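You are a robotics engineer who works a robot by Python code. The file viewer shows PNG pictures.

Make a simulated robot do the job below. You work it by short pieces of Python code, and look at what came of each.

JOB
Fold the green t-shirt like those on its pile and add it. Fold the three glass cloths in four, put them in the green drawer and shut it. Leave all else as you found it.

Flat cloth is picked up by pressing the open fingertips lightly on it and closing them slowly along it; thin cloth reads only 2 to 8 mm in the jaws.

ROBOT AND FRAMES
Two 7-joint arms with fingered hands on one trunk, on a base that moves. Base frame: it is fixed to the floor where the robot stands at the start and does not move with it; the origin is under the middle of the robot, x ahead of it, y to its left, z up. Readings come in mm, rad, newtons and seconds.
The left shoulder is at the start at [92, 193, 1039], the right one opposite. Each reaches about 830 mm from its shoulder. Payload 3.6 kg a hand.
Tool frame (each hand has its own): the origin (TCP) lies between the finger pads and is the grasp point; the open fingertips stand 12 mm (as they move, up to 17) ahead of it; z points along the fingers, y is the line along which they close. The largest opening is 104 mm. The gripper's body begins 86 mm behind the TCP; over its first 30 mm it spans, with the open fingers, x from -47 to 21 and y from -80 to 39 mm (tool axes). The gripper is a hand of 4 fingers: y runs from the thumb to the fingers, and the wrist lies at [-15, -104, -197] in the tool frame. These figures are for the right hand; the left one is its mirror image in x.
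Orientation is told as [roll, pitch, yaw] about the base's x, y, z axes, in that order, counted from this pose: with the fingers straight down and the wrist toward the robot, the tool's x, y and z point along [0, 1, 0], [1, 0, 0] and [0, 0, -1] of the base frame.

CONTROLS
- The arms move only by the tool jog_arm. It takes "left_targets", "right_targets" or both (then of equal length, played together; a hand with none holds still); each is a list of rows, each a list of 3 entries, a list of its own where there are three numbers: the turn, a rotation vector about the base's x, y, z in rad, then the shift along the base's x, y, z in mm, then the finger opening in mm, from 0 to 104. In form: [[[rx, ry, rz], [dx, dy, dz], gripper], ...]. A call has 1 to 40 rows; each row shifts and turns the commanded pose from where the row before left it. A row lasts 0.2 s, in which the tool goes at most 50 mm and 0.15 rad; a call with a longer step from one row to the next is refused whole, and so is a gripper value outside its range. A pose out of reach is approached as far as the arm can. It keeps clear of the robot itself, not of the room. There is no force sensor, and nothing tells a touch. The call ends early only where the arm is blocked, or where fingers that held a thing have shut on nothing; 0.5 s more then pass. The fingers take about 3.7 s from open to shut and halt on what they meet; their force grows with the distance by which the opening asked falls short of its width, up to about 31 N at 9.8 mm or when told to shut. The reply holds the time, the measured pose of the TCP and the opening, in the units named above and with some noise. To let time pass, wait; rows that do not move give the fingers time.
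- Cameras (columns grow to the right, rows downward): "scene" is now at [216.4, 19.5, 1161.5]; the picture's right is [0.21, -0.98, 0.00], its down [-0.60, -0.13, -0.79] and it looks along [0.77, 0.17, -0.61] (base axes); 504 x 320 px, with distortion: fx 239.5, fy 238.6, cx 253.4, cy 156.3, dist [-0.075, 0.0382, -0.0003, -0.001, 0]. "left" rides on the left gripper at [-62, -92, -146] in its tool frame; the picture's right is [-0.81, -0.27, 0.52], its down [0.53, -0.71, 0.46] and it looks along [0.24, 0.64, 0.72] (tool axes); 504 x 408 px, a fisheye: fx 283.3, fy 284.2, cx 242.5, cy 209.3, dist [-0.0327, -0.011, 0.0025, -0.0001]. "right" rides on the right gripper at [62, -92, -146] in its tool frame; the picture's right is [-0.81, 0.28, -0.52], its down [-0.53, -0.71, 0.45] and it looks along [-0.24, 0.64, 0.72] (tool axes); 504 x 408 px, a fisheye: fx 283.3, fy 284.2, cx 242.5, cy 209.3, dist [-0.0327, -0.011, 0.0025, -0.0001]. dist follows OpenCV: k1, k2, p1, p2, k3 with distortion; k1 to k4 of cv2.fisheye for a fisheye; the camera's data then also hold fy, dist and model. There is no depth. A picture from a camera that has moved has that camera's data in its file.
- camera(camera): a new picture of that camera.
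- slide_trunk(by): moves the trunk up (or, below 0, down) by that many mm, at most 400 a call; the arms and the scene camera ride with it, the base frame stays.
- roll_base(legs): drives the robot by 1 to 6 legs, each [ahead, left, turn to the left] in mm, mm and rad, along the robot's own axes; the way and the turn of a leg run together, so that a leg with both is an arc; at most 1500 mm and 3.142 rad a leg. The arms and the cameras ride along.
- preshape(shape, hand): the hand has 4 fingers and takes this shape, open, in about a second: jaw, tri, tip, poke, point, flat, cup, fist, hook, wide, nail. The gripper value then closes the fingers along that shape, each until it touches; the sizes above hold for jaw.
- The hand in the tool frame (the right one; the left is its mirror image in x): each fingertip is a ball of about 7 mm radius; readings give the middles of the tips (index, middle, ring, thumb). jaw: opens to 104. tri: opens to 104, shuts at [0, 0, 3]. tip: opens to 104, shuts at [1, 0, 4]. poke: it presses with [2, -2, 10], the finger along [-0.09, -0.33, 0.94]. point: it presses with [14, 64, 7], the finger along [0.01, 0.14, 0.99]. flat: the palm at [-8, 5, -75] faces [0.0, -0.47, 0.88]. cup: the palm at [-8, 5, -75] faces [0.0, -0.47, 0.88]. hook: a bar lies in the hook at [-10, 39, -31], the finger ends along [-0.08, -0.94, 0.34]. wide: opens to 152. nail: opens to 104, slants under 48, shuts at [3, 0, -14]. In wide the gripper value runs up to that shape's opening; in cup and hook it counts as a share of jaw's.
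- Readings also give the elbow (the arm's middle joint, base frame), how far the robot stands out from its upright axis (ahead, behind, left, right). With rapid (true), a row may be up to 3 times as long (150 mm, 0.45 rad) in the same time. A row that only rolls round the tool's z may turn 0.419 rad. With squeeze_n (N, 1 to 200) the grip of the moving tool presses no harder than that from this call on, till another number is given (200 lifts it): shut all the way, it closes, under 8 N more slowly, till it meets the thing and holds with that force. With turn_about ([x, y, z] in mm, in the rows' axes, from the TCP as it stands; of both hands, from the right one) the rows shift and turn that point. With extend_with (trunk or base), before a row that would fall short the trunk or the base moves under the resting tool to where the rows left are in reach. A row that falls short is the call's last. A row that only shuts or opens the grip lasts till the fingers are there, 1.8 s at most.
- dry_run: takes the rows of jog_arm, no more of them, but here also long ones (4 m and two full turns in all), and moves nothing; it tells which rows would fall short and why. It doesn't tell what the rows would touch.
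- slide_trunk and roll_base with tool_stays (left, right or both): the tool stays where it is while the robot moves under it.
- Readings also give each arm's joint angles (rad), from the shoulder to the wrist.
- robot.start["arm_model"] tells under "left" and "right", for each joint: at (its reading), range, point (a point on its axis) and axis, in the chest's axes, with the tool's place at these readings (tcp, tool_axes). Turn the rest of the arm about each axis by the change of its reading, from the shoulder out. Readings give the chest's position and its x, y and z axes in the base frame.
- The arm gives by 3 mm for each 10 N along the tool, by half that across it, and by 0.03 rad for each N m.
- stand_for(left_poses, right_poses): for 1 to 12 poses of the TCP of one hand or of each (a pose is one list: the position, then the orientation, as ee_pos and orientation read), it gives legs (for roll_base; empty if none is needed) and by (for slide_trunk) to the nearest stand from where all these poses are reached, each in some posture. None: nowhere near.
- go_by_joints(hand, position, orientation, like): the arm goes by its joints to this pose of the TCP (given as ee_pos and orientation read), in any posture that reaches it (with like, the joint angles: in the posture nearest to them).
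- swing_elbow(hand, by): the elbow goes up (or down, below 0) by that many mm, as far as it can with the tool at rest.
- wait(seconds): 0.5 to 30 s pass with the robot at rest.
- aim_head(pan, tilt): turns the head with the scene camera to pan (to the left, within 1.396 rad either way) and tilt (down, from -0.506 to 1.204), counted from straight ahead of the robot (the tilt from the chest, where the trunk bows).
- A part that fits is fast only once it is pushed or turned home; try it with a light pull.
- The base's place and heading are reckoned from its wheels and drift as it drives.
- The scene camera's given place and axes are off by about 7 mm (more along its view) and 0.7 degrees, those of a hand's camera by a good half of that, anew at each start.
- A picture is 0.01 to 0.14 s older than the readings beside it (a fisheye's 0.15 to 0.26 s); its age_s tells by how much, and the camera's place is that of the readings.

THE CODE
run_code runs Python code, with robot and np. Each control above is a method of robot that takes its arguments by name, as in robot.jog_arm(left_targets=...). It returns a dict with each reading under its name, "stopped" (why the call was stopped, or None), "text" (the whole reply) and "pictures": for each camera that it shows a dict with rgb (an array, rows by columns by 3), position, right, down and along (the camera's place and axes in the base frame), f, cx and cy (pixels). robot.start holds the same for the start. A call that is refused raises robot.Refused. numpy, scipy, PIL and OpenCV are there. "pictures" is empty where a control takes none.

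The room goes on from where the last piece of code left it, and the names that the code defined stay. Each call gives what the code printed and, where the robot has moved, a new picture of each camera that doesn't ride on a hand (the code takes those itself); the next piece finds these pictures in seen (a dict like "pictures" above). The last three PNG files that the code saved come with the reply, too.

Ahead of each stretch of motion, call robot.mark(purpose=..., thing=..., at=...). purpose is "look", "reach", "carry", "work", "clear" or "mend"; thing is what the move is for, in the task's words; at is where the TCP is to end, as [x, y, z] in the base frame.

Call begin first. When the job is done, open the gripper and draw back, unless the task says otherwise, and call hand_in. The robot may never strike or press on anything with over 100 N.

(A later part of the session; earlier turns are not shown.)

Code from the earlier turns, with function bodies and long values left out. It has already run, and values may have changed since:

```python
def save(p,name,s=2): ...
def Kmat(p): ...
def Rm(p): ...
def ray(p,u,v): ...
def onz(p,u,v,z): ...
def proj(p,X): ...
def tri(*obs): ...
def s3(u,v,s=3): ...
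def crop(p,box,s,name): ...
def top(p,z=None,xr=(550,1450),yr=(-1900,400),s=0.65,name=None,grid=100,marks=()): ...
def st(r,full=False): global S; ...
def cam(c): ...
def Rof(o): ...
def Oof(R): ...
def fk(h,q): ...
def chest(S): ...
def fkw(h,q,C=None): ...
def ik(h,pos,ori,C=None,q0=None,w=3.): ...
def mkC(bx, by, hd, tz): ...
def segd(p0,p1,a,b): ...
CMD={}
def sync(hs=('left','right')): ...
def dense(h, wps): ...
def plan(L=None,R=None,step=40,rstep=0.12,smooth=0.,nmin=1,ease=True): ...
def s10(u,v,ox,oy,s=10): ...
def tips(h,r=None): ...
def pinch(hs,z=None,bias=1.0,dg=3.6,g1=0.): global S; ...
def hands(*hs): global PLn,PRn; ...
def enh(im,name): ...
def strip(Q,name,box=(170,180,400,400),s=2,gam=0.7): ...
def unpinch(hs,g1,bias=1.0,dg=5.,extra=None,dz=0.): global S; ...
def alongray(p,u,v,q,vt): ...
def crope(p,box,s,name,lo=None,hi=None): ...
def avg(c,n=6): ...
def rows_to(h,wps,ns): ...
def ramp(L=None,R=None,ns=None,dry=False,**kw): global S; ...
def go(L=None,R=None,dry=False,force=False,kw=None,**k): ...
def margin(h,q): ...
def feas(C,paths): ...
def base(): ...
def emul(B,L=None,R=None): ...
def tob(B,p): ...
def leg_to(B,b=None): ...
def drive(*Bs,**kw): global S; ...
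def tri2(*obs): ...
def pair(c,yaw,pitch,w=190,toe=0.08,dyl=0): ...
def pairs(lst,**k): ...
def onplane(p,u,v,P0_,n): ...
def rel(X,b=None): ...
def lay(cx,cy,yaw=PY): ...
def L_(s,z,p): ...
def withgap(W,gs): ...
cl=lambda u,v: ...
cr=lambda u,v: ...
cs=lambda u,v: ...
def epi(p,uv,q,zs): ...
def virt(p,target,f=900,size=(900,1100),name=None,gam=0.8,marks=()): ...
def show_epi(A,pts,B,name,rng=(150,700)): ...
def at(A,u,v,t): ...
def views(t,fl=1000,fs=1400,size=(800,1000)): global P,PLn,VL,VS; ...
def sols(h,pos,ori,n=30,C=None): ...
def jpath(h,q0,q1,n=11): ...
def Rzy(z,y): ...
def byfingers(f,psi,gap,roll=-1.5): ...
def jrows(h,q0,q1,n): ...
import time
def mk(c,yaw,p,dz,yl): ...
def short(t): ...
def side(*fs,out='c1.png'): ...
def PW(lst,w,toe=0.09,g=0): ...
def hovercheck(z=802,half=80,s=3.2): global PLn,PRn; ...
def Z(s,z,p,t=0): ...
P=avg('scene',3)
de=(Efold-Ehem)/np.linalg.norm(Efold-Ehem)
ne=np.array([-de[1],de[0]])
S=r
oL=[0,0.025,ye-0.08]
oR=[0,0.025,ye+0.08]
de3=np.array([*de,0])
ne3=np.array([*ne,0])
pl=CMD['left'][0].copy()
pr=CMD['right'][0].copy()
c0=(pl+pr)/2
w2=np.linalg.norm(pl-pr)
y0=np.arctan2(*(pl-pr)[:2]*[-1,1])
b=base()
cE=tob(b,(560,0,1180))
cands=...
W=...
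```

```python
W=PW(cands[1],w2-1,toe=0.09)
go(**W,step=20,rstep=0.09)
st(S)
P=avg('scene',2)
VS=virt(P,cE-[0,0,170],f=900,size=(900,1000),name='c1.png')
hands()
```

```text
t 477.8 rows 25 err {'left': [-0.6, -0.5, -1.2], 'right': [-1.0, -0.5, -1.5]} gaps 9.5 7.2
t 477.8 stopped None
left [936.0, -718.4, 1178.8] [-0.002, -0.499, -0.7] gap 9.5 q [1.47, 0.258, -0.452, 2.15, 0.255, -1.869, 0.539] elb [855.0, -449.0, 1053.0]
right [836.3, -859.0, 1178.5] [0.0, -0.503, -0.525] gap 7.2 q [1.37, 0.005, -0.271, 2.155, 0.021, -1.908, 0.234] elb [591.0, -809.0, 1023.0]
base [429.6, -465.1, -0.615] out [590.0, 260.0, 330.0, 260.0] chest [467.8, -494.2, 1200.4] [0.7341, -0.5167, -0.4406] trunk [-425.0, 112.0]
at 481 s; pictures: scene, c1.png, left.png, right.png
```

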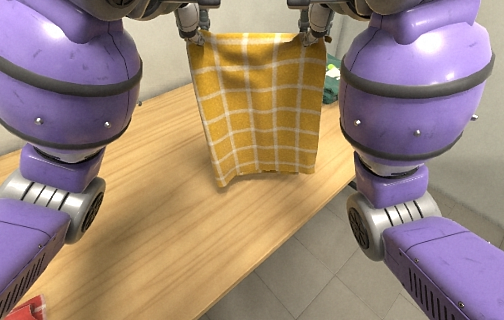

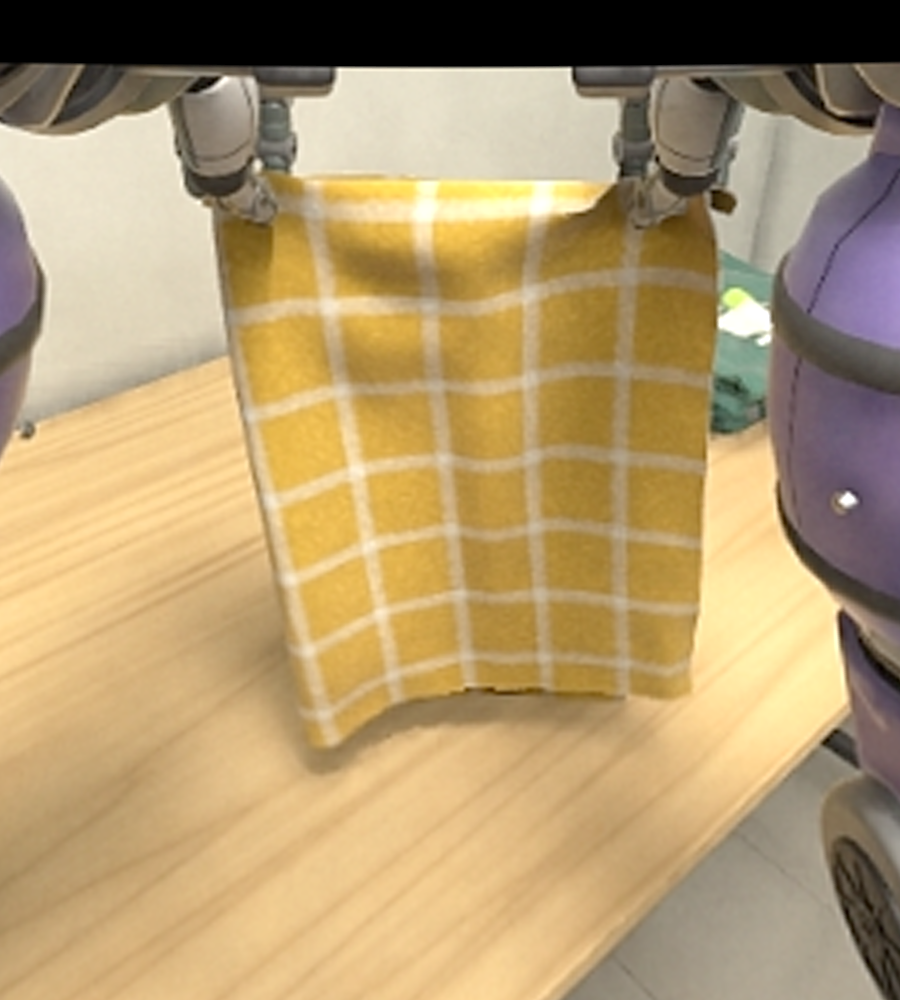

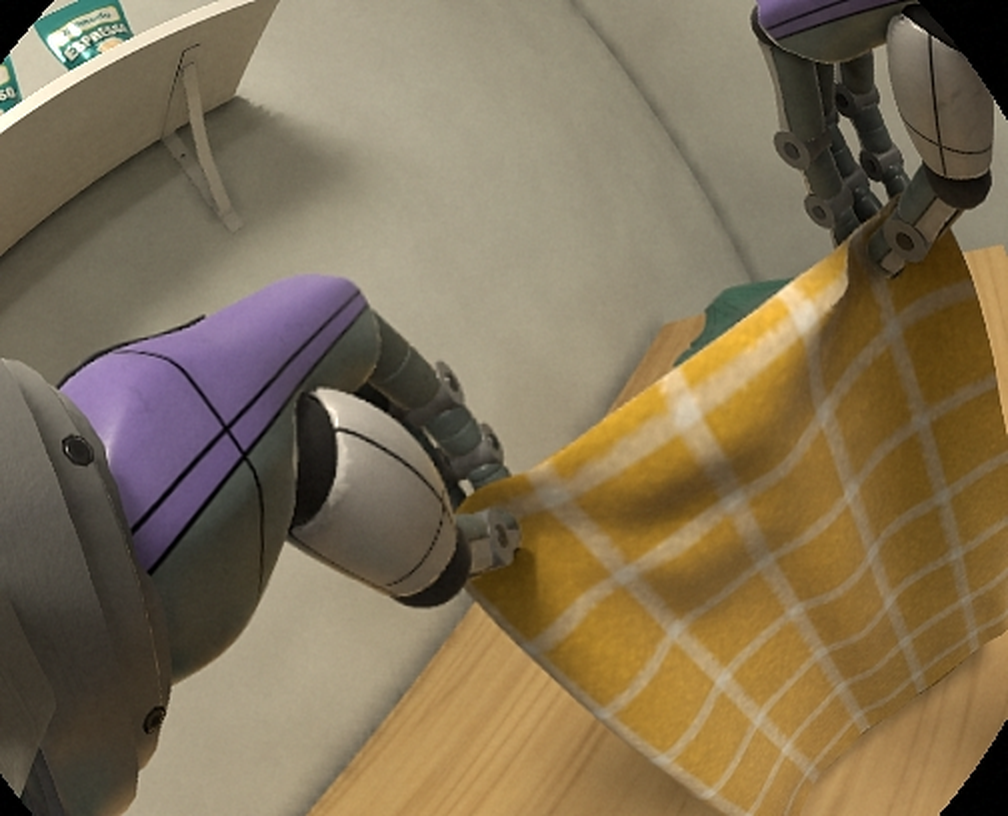

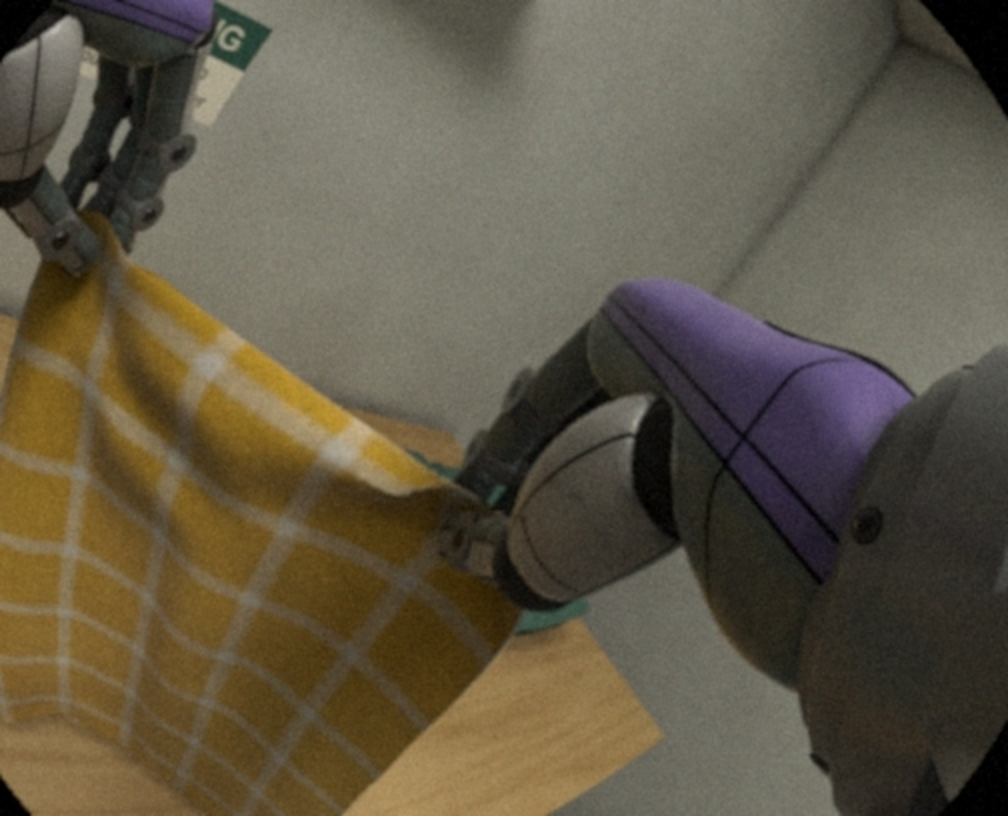

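```python
robot.mark(purpose='carry',thing='yellow glass cloth',at=[965,-380,1160])
drive([245,-522,0.085])
ya=0.088;ux=np.array([np.cos(ya),np.sin(ya),0]);uy=np.array([-np.sin(ya),np.cos(ya),0])
X0=np.array([928,-468,0.])
def Z2(s,z,p,t=0): return (X0+s*ux+t*uy+[0,0,z],ya,p)
w2=172
go(**PW([Z2(42,1165,-0.6)],w2),step=20)
time.sleep(0.6)
robot.mark(purpose='work',thing='yellow glass cloth',at=[895,-385,840])
go(**PW([Z2(-29,1116,-0.55),Z2(-104,1054,-0.5),Z2(-206,952,-0.4)],w2),step=22)
P=avg('scene',2)
top(P,z=804,xr=(640,1040),yr=(-700,-240),s=2.2,name='top.png',grid=50)
hands()
```

```text
t 483.6 stopped None base [248.5, -523.7, 0.087] [797.9, -393.8, 1178.7] [811.2, -565.8, 1178.8] gaps 8.0 7.0
t 486.6 rows 10 err {'left': [0.5, 0.2, -0.1], 'right': [0.0, 0.1, 0.1]} gaps 7.5 7.0
t 490.9 rows 16 err {'left': [0.1, -0.4, -0.6], 'right': [-0.4, 0.2, 0.3]} gaps 7.2 7.0
at 491 s; pictures: scene, top.png, left.png, right.png
```

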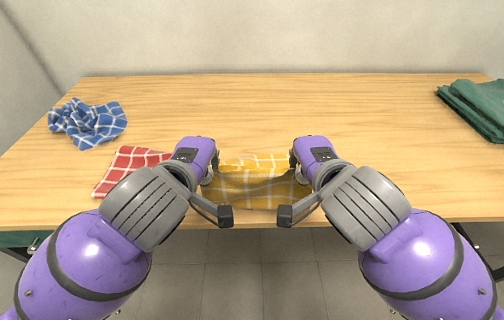

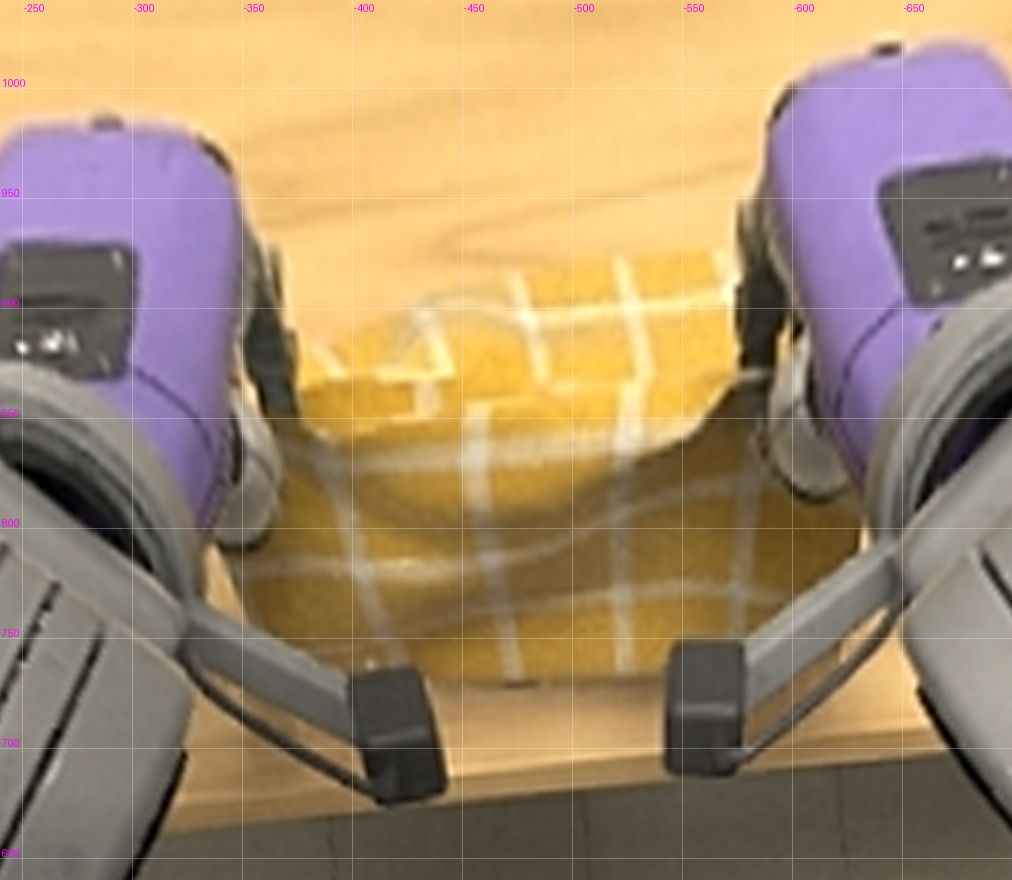

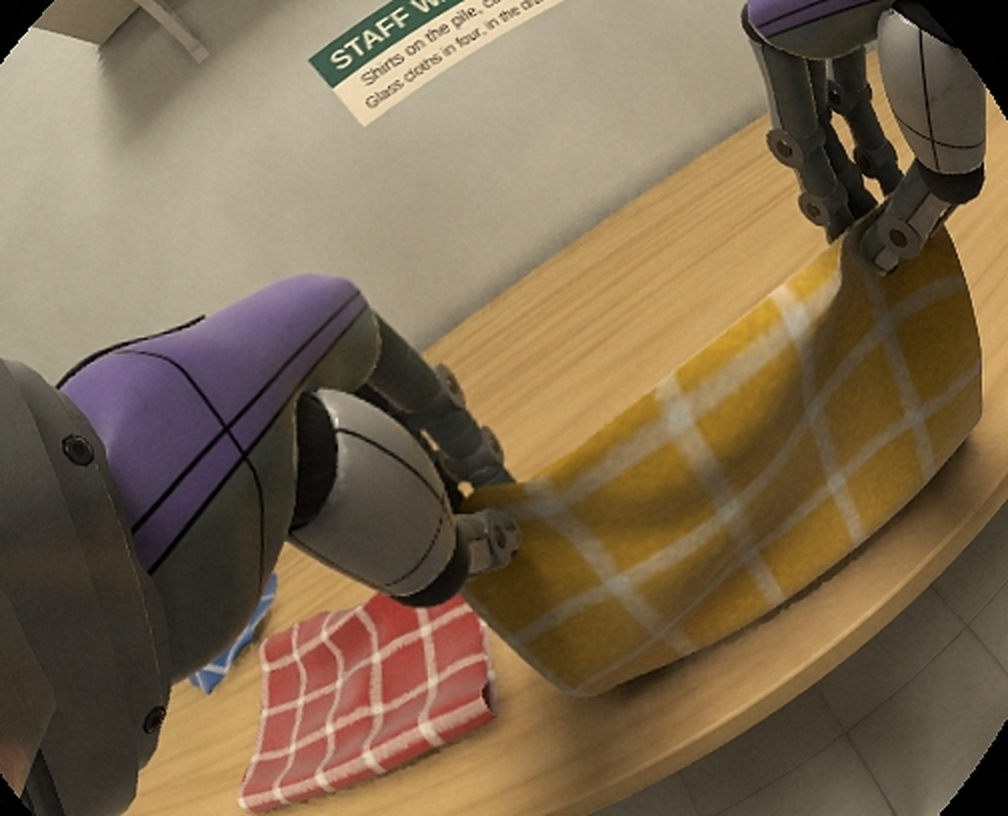

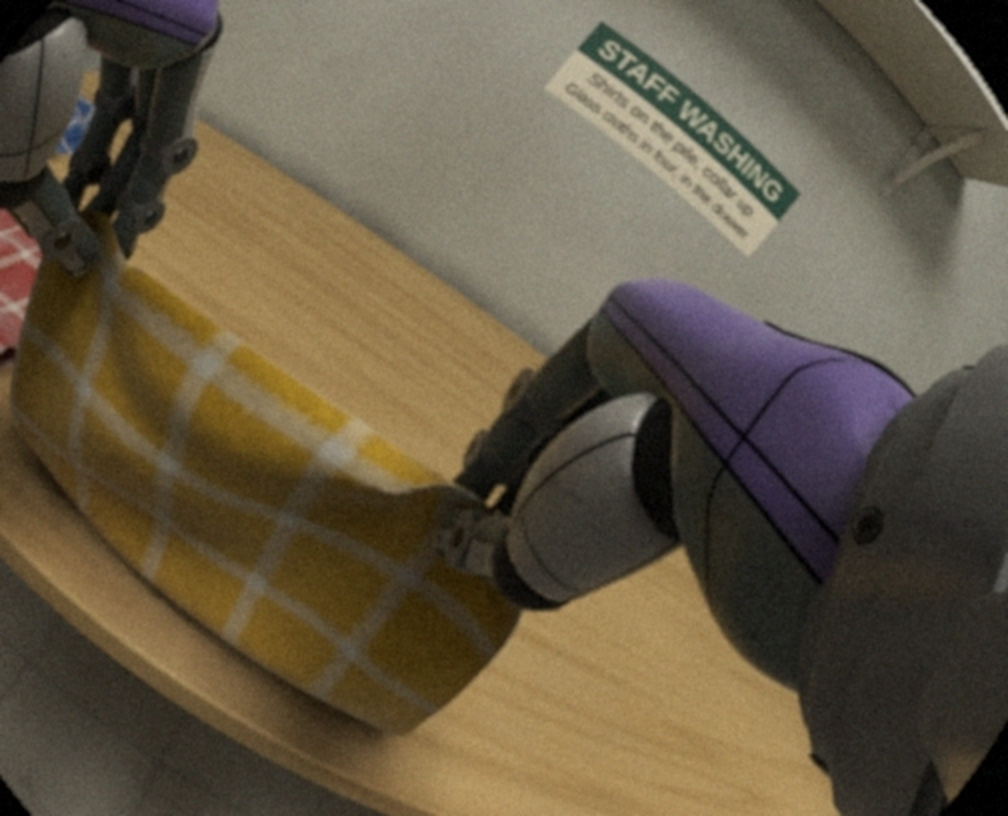

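```python
P=avg('scene',8)
virt(P,(880,-440,810),f=3000,size=(1200,700),name='c1.png',gam=2.0)
```

```text
at 491 s; pictures: c1.png
```

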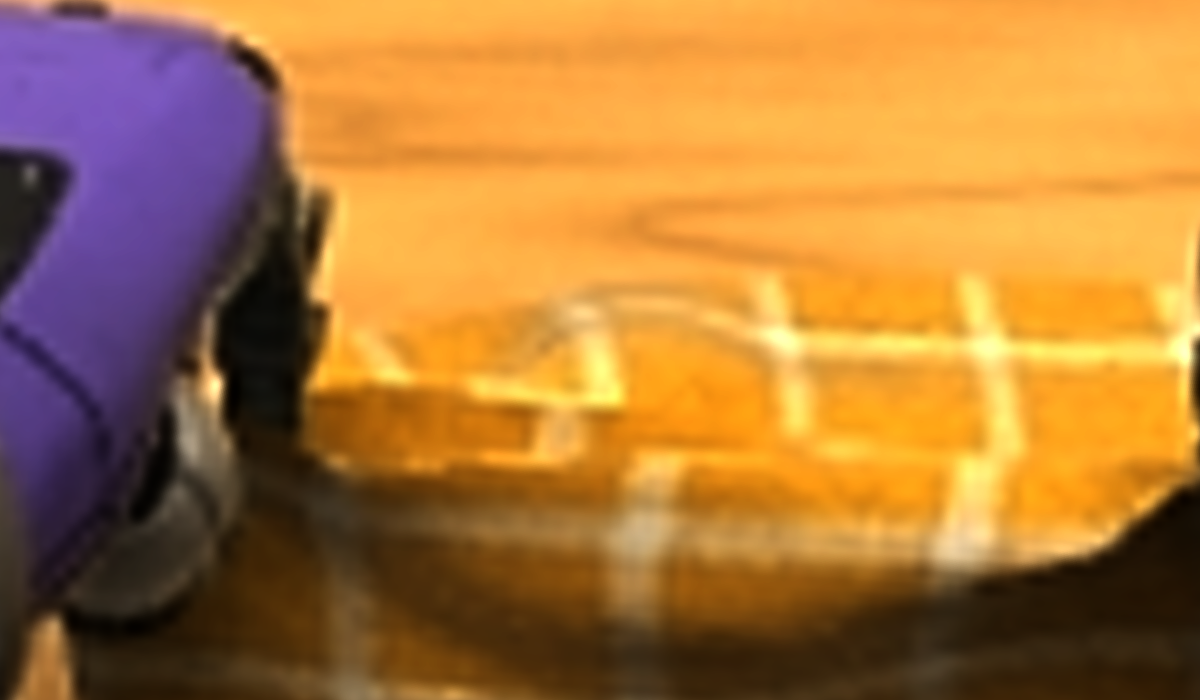

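```python
go(**PW([Z2(-150,925,-0.35),Z2(-85,878,-0.3),Z2(-42,843,-0.3)],w2),step=18)
P=avg('scene',2)
top(P,z=808,xr=(640,1040),yr=(-700,-240),s=2.2,name='top.png',grid=50)
hands()
```

```text
t 494.0 rows 12 err {'left': [-0.3, -0.9, 0.3], 'right': [-0.2, 0.3, 0.2]} gaps 7.2 7.0
at 494 s; pictures: scene, top.png, left.png, right.png
```

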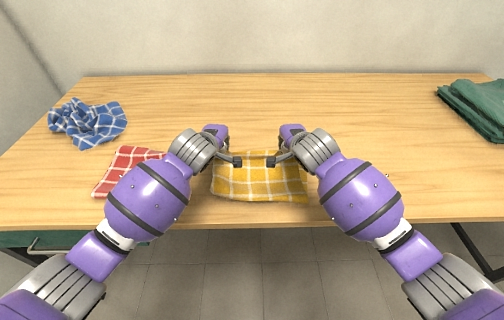

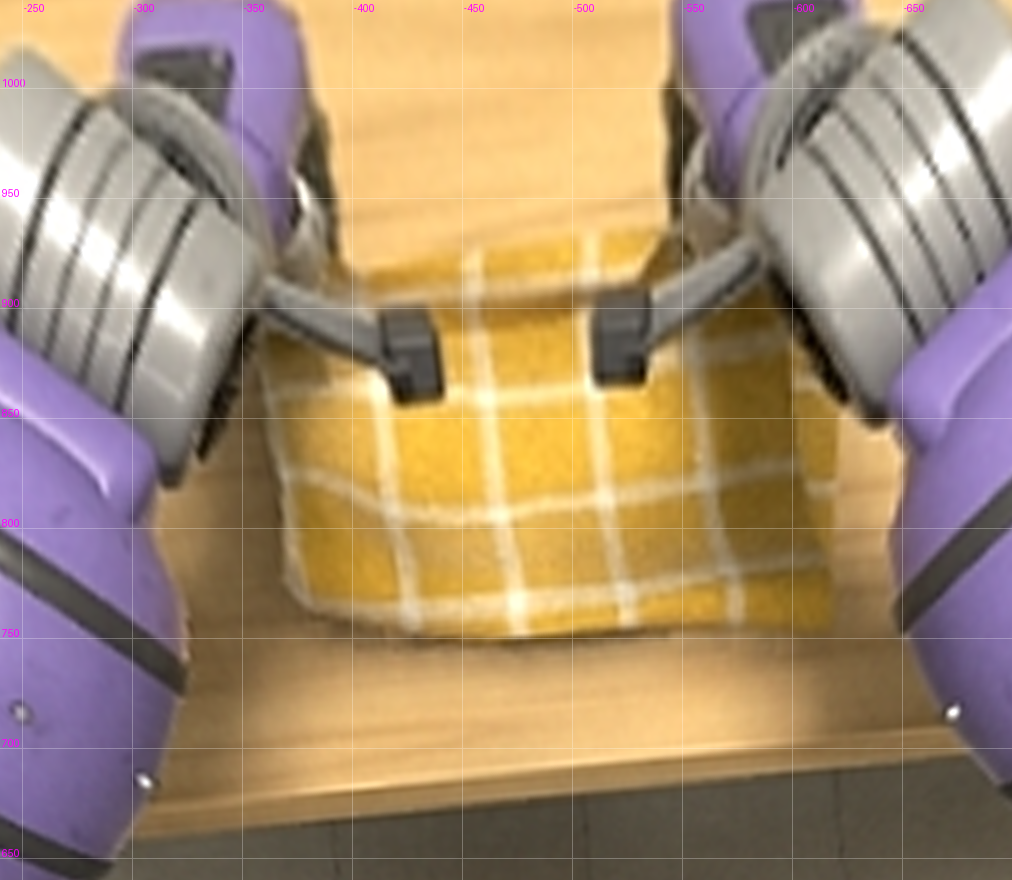

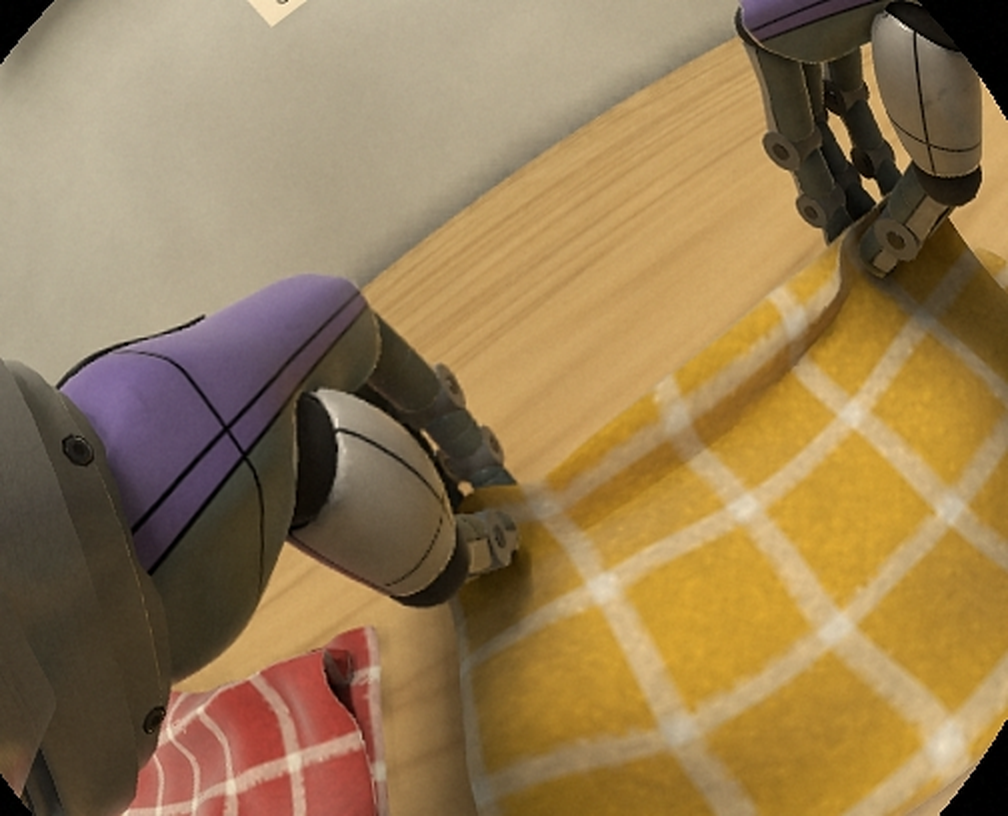

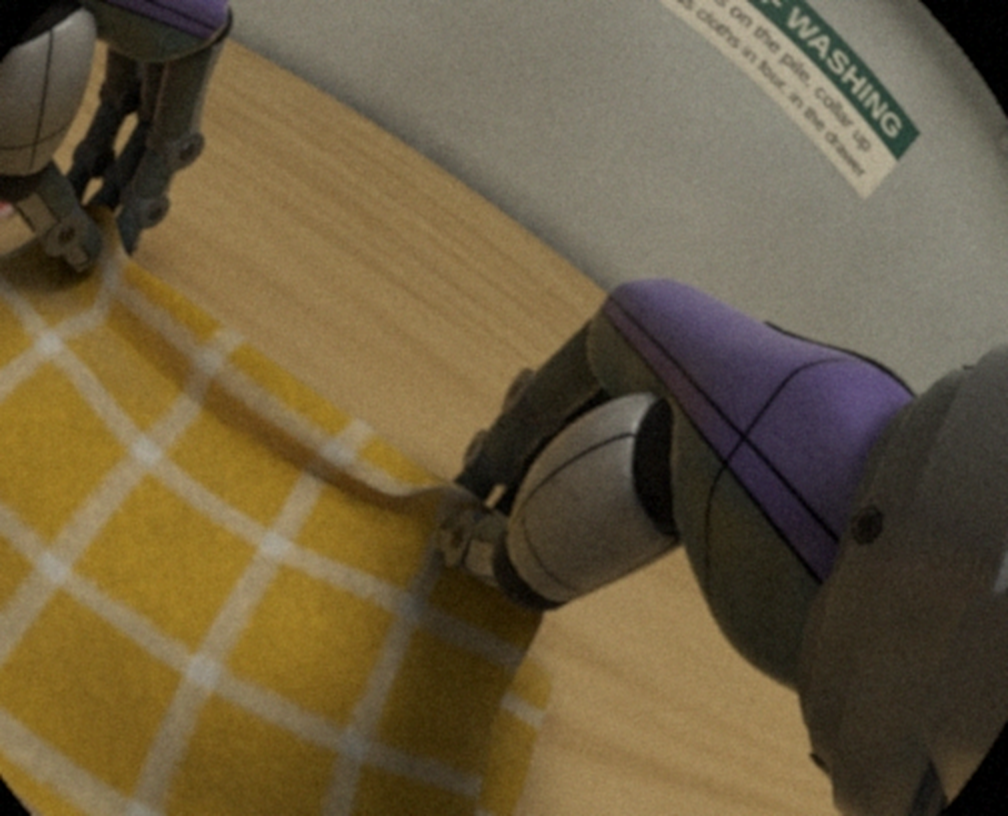

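```python
robot.mark(purpose='clear',thing='yellow glass cloth',at=[880,-330,960])
W=PW([Z2(-44,843,-0.3,t=-15)],w2);a=W['L'][0];b_=W['R'][0]
ramp(L=[a,(a[0]+14*ux+[0,0,5],[0,-0.25,ya-0.09],40),(a[0]+10*ux+60*uy+[0,0,125],[0,-0.15,ya-0.1],50)],R=[b_,(b_[0]+14*ux+[0,0,5],[0,-0.25,ya+0.09],40),(b_[0]+10*ux-60*uy+[0,0,125],[0,-0.15,ya+0.15],50)],ns=[3,6,5])
P=avg('scene',3)
top(P,z=810,xr=(640,1040),yr=(-700,-240),s=2.2,name='top.png',grid=50)
hands()
```

```text
t 497.3 None [('left', 48.5, [882.4, -340.6, 967.6]), ('right', 49.0, [908.5, -631.9, 968.1])]
at 497 s; pictures: scene, top.png, left.png, right.png
```

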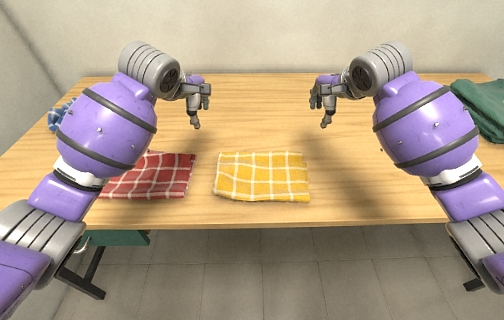

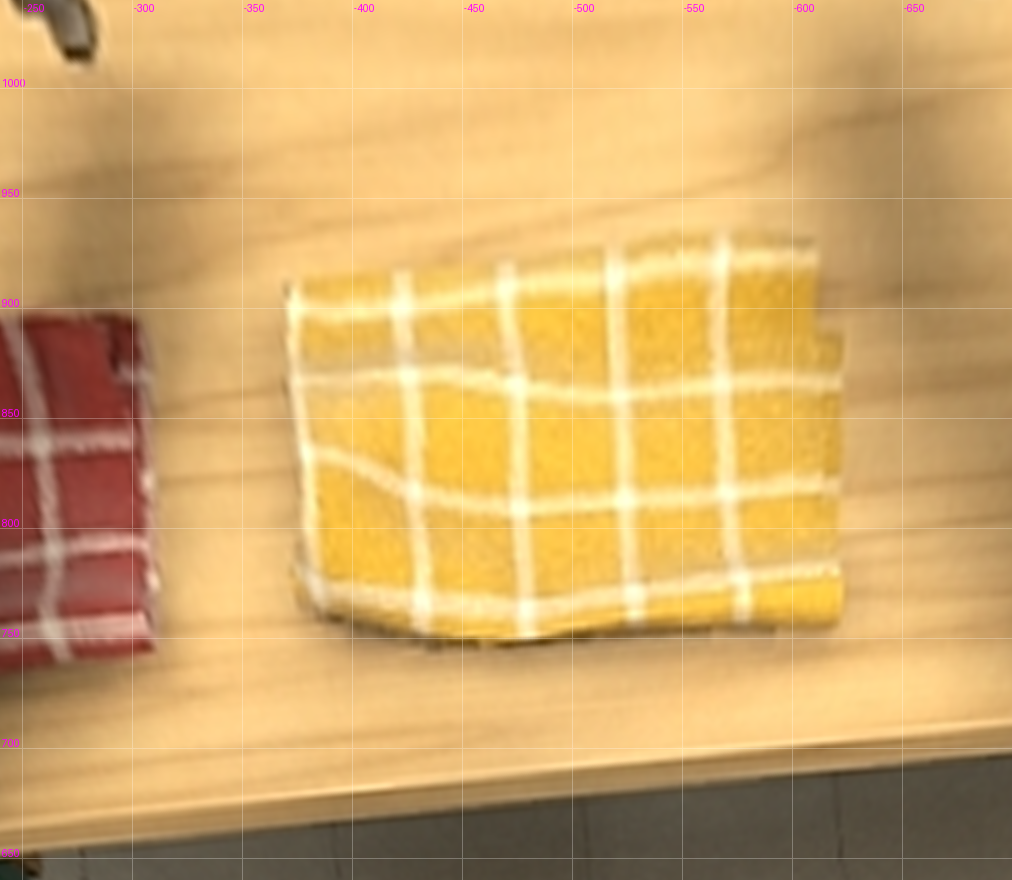

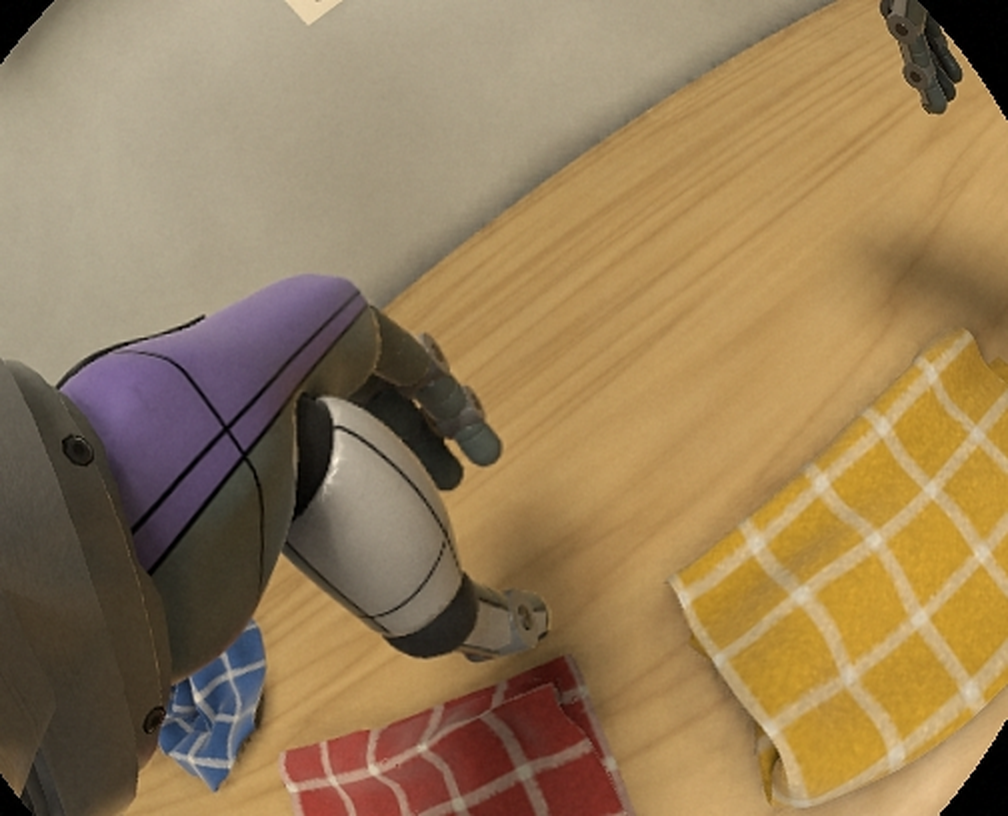

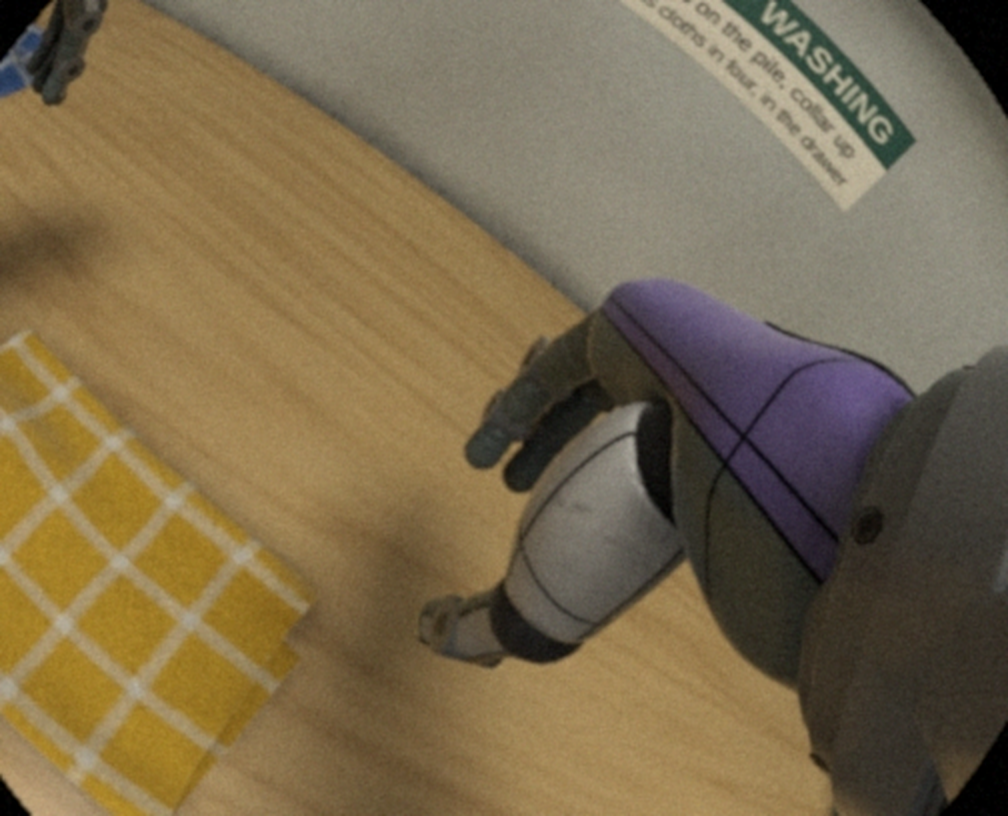

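```python
robot.mark(purpose='reach',thing='blue glass cloth',at=[950,60,900])
drive([350,-140,0.2])
PLn=avg('left',3);PRn=avg('right',5);P=avg('scene',5)
tb=(1020,120,825)
VBl=virt(PLn,tb,f=700,size=(1100,900),name='a.png',gam=0.6)
VBr=virt(PRn,tb,f=1200,size=(1100,900),name='b.png',gam=0.55)
VBs=virt(P,tb,f=2400,size=(1100,900),name='c.png',gam=0.9)
```

```text
t 500.9 stopped None base [347.7, -140.3, 0.192] [959.8, 116.3, 967.4] [1018.9, -169.6, 967.7] gaps 48.5 49.0
at 501 s; pictures: scene, a.png, b.png, c.png
```

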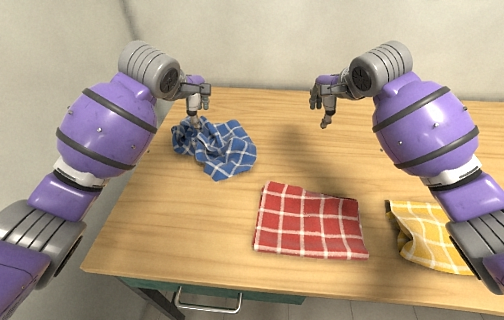

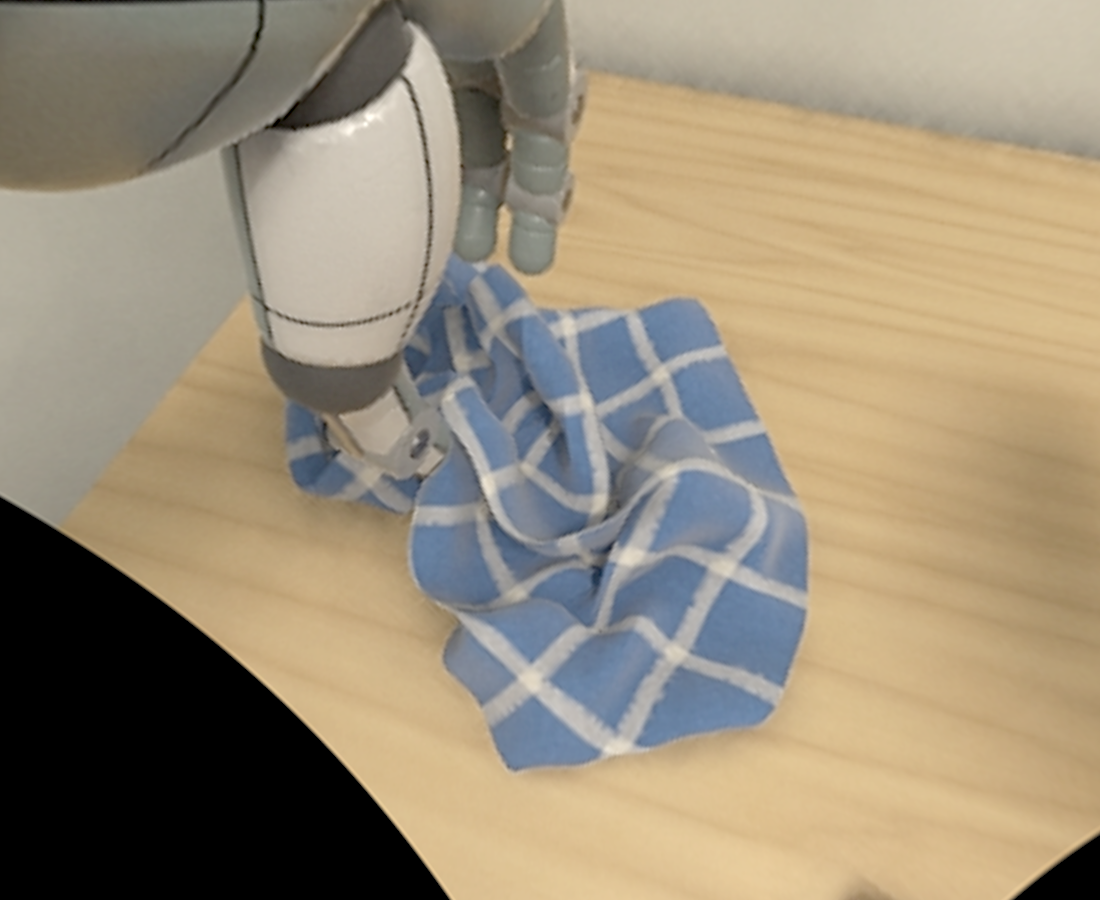

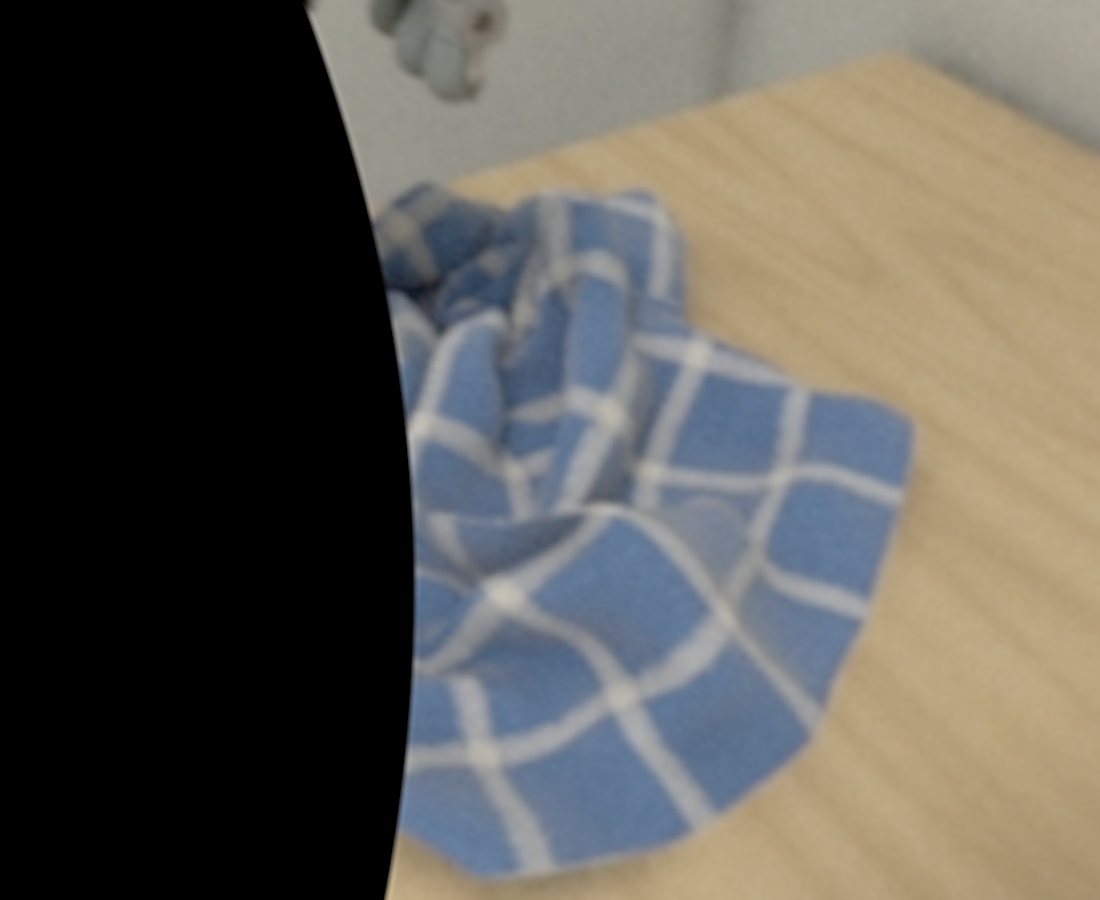

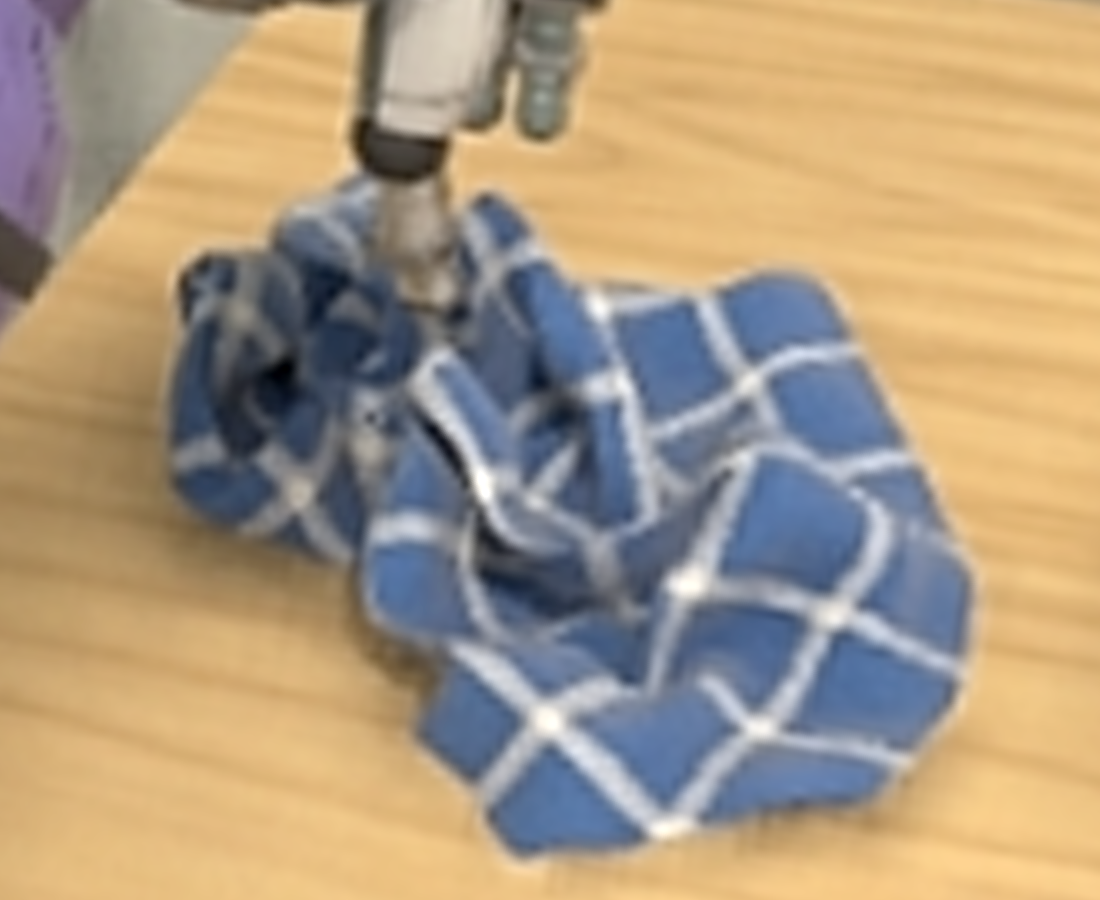

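```python
obs=dict(farfold=[(VBl,698,300),(VBr,912,418),(VBs,825,285)],
l2=[(VBl,724,353),(VBr,900,497),(VBs,862,350)],l3=[(VBl,766,428),(VBr,866,612),(VBs,915,458)],l4=[(VBl,803,510),(VBr,815,725),(VBs,962,552)],l5=[(VBl,806,603),(VBr,708,820),(VBs,962,672)],l6=[(VBl,781,697),(VBr,542,868),(VBs,910,765)],
nearfold=[(VBl,765,722),(VBr,478,877),(VBs,875,798)],
i2=[(VBl,660,375),(VBr,785,477),(VBs,750,385)],i4=[(VBl,757,497),(VBr,728,615),(VBs,878,505)],i5=[(VBl,725,568),(VBr,622,697),(VBs,835,615)],i6=[(VBl,675,657),(VBr,483,752),(VBs,760,730)],i7=[(VBl,618,748),(VBs,665,830)],side=[(VBl,510,770),(VBs,520,858)],i1=[(VBl,635,315),(VBr,800,392),(VBs,705,298)])
HB={}
for k,v in obs.items():
    HB[k],e=tri(*v);print(k,HB[k],e)
top(PLn,z=808,xr=(860,1180),yr=(-80,200),s=3.2,name='top.png',grid=20,marks=list(HB.values()))
```

```text
farfold [1146.2   82.8  818.6] [6.0, 2.9, 8.7]
l2 [1126.2   60.6  808.8] [4.0, 2.2, 5.9]
l3 [1089.9   28.1  802.3] [3.2, 2.3, 4.4]
l4 [1050.4   -0.   803.8] [2.3, 1.8, 2.9]
l5 [1007.   -12.9  800.1] [2.2, 2.3, 4.0]
l6 [957.9 -11.4 810.3] [2.8, 2.7, 4.6]
nearfold [943.2  -7.1 811.5] [4.1, 3.5, 4.3]
i2 [1097.6   88.   806.7] [3.8, 1.8, 5.2]
i4 [1030.4   23.7  833.4] [2.1, 2.9, 4.5]
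i5 [1000.    25.   814.5] [3.1, 2.2, 4.4]
i6 [958.7  31.8 803.6] [2.7, 1.9, 4.2]
i7 [918.3  41.5 796.7] [1.7, 1.7]
side [893.5  75.6 796.1] [3.6, 3.6]
i1 [1117.7  111.8  821.5] [4.5, 1.6, 5.1]
at 501 s; pictures: top.png
```

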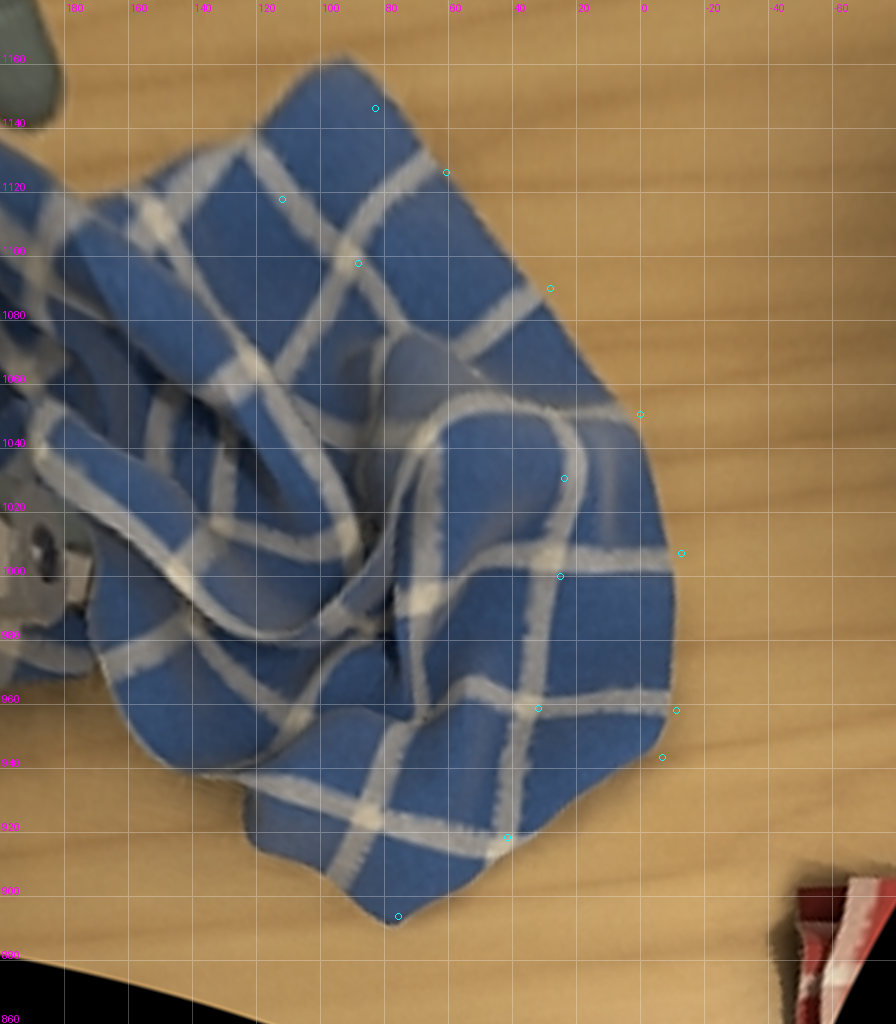

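```python
oR=[0,-0.45,0.6];thR=np.array([1.5,-15,2.1])
def bythumb(t,o,th=thR): return np.array(t,float)-Rof(o)@th
pts=[(1093,56),(1120,-5),(1112,-80),(1085,-150),(1080,-225)];yws=[0.6,0.5,0.4,0.3,0.25]
Rs=[(bythumb((*p,808.5),[0,-0.45,y]),[0,-0.45,y]) for p,y in zip(pts,yws)]
print(Rs[0][0],short(emul(base(),R=Rs)))
robot.mark(purpose='reach',thing='blue glass cloth',at=Rs[0][0].round().tolist())
go(L=[((885,150,985),[0,-0.15,0.15],46)],R=[(Rs[0][0]+[-3,-3,55],oR,20)],step=32)
PRn=avg('right',4);PLn=avg('left',2);save(PRn,'right.png');save(PLn,'left.png')
q=dict(PRn);q['rgb']=np.clip((q['rgb']/255.)**0.6*270,0,255).astype(np.uint8)
top(q,z=805,xr=(1000,1180),yr=(-40,140),s=4,name='c1.png',grid=20,marks=list(tips('right')))
```

```text
[1104.24064531   61.87269673  816.91542193] right hand would fall short: row 1, 2 (row 1: the arm is stretched; short by 30.0 mm and 0.035 rad; another posture of the arm reaches the last pose; with extend_with the robot looks for a place from which the rows are in reach)
t 503.7 rows 10 err {'left': [0.2, -1.3, 0.4], 'right': [-0.5, -1.1, 0.9]} gaps 45.8 19.5
at 504 s; pictures: scene, right.png, left.png, c1.png
```

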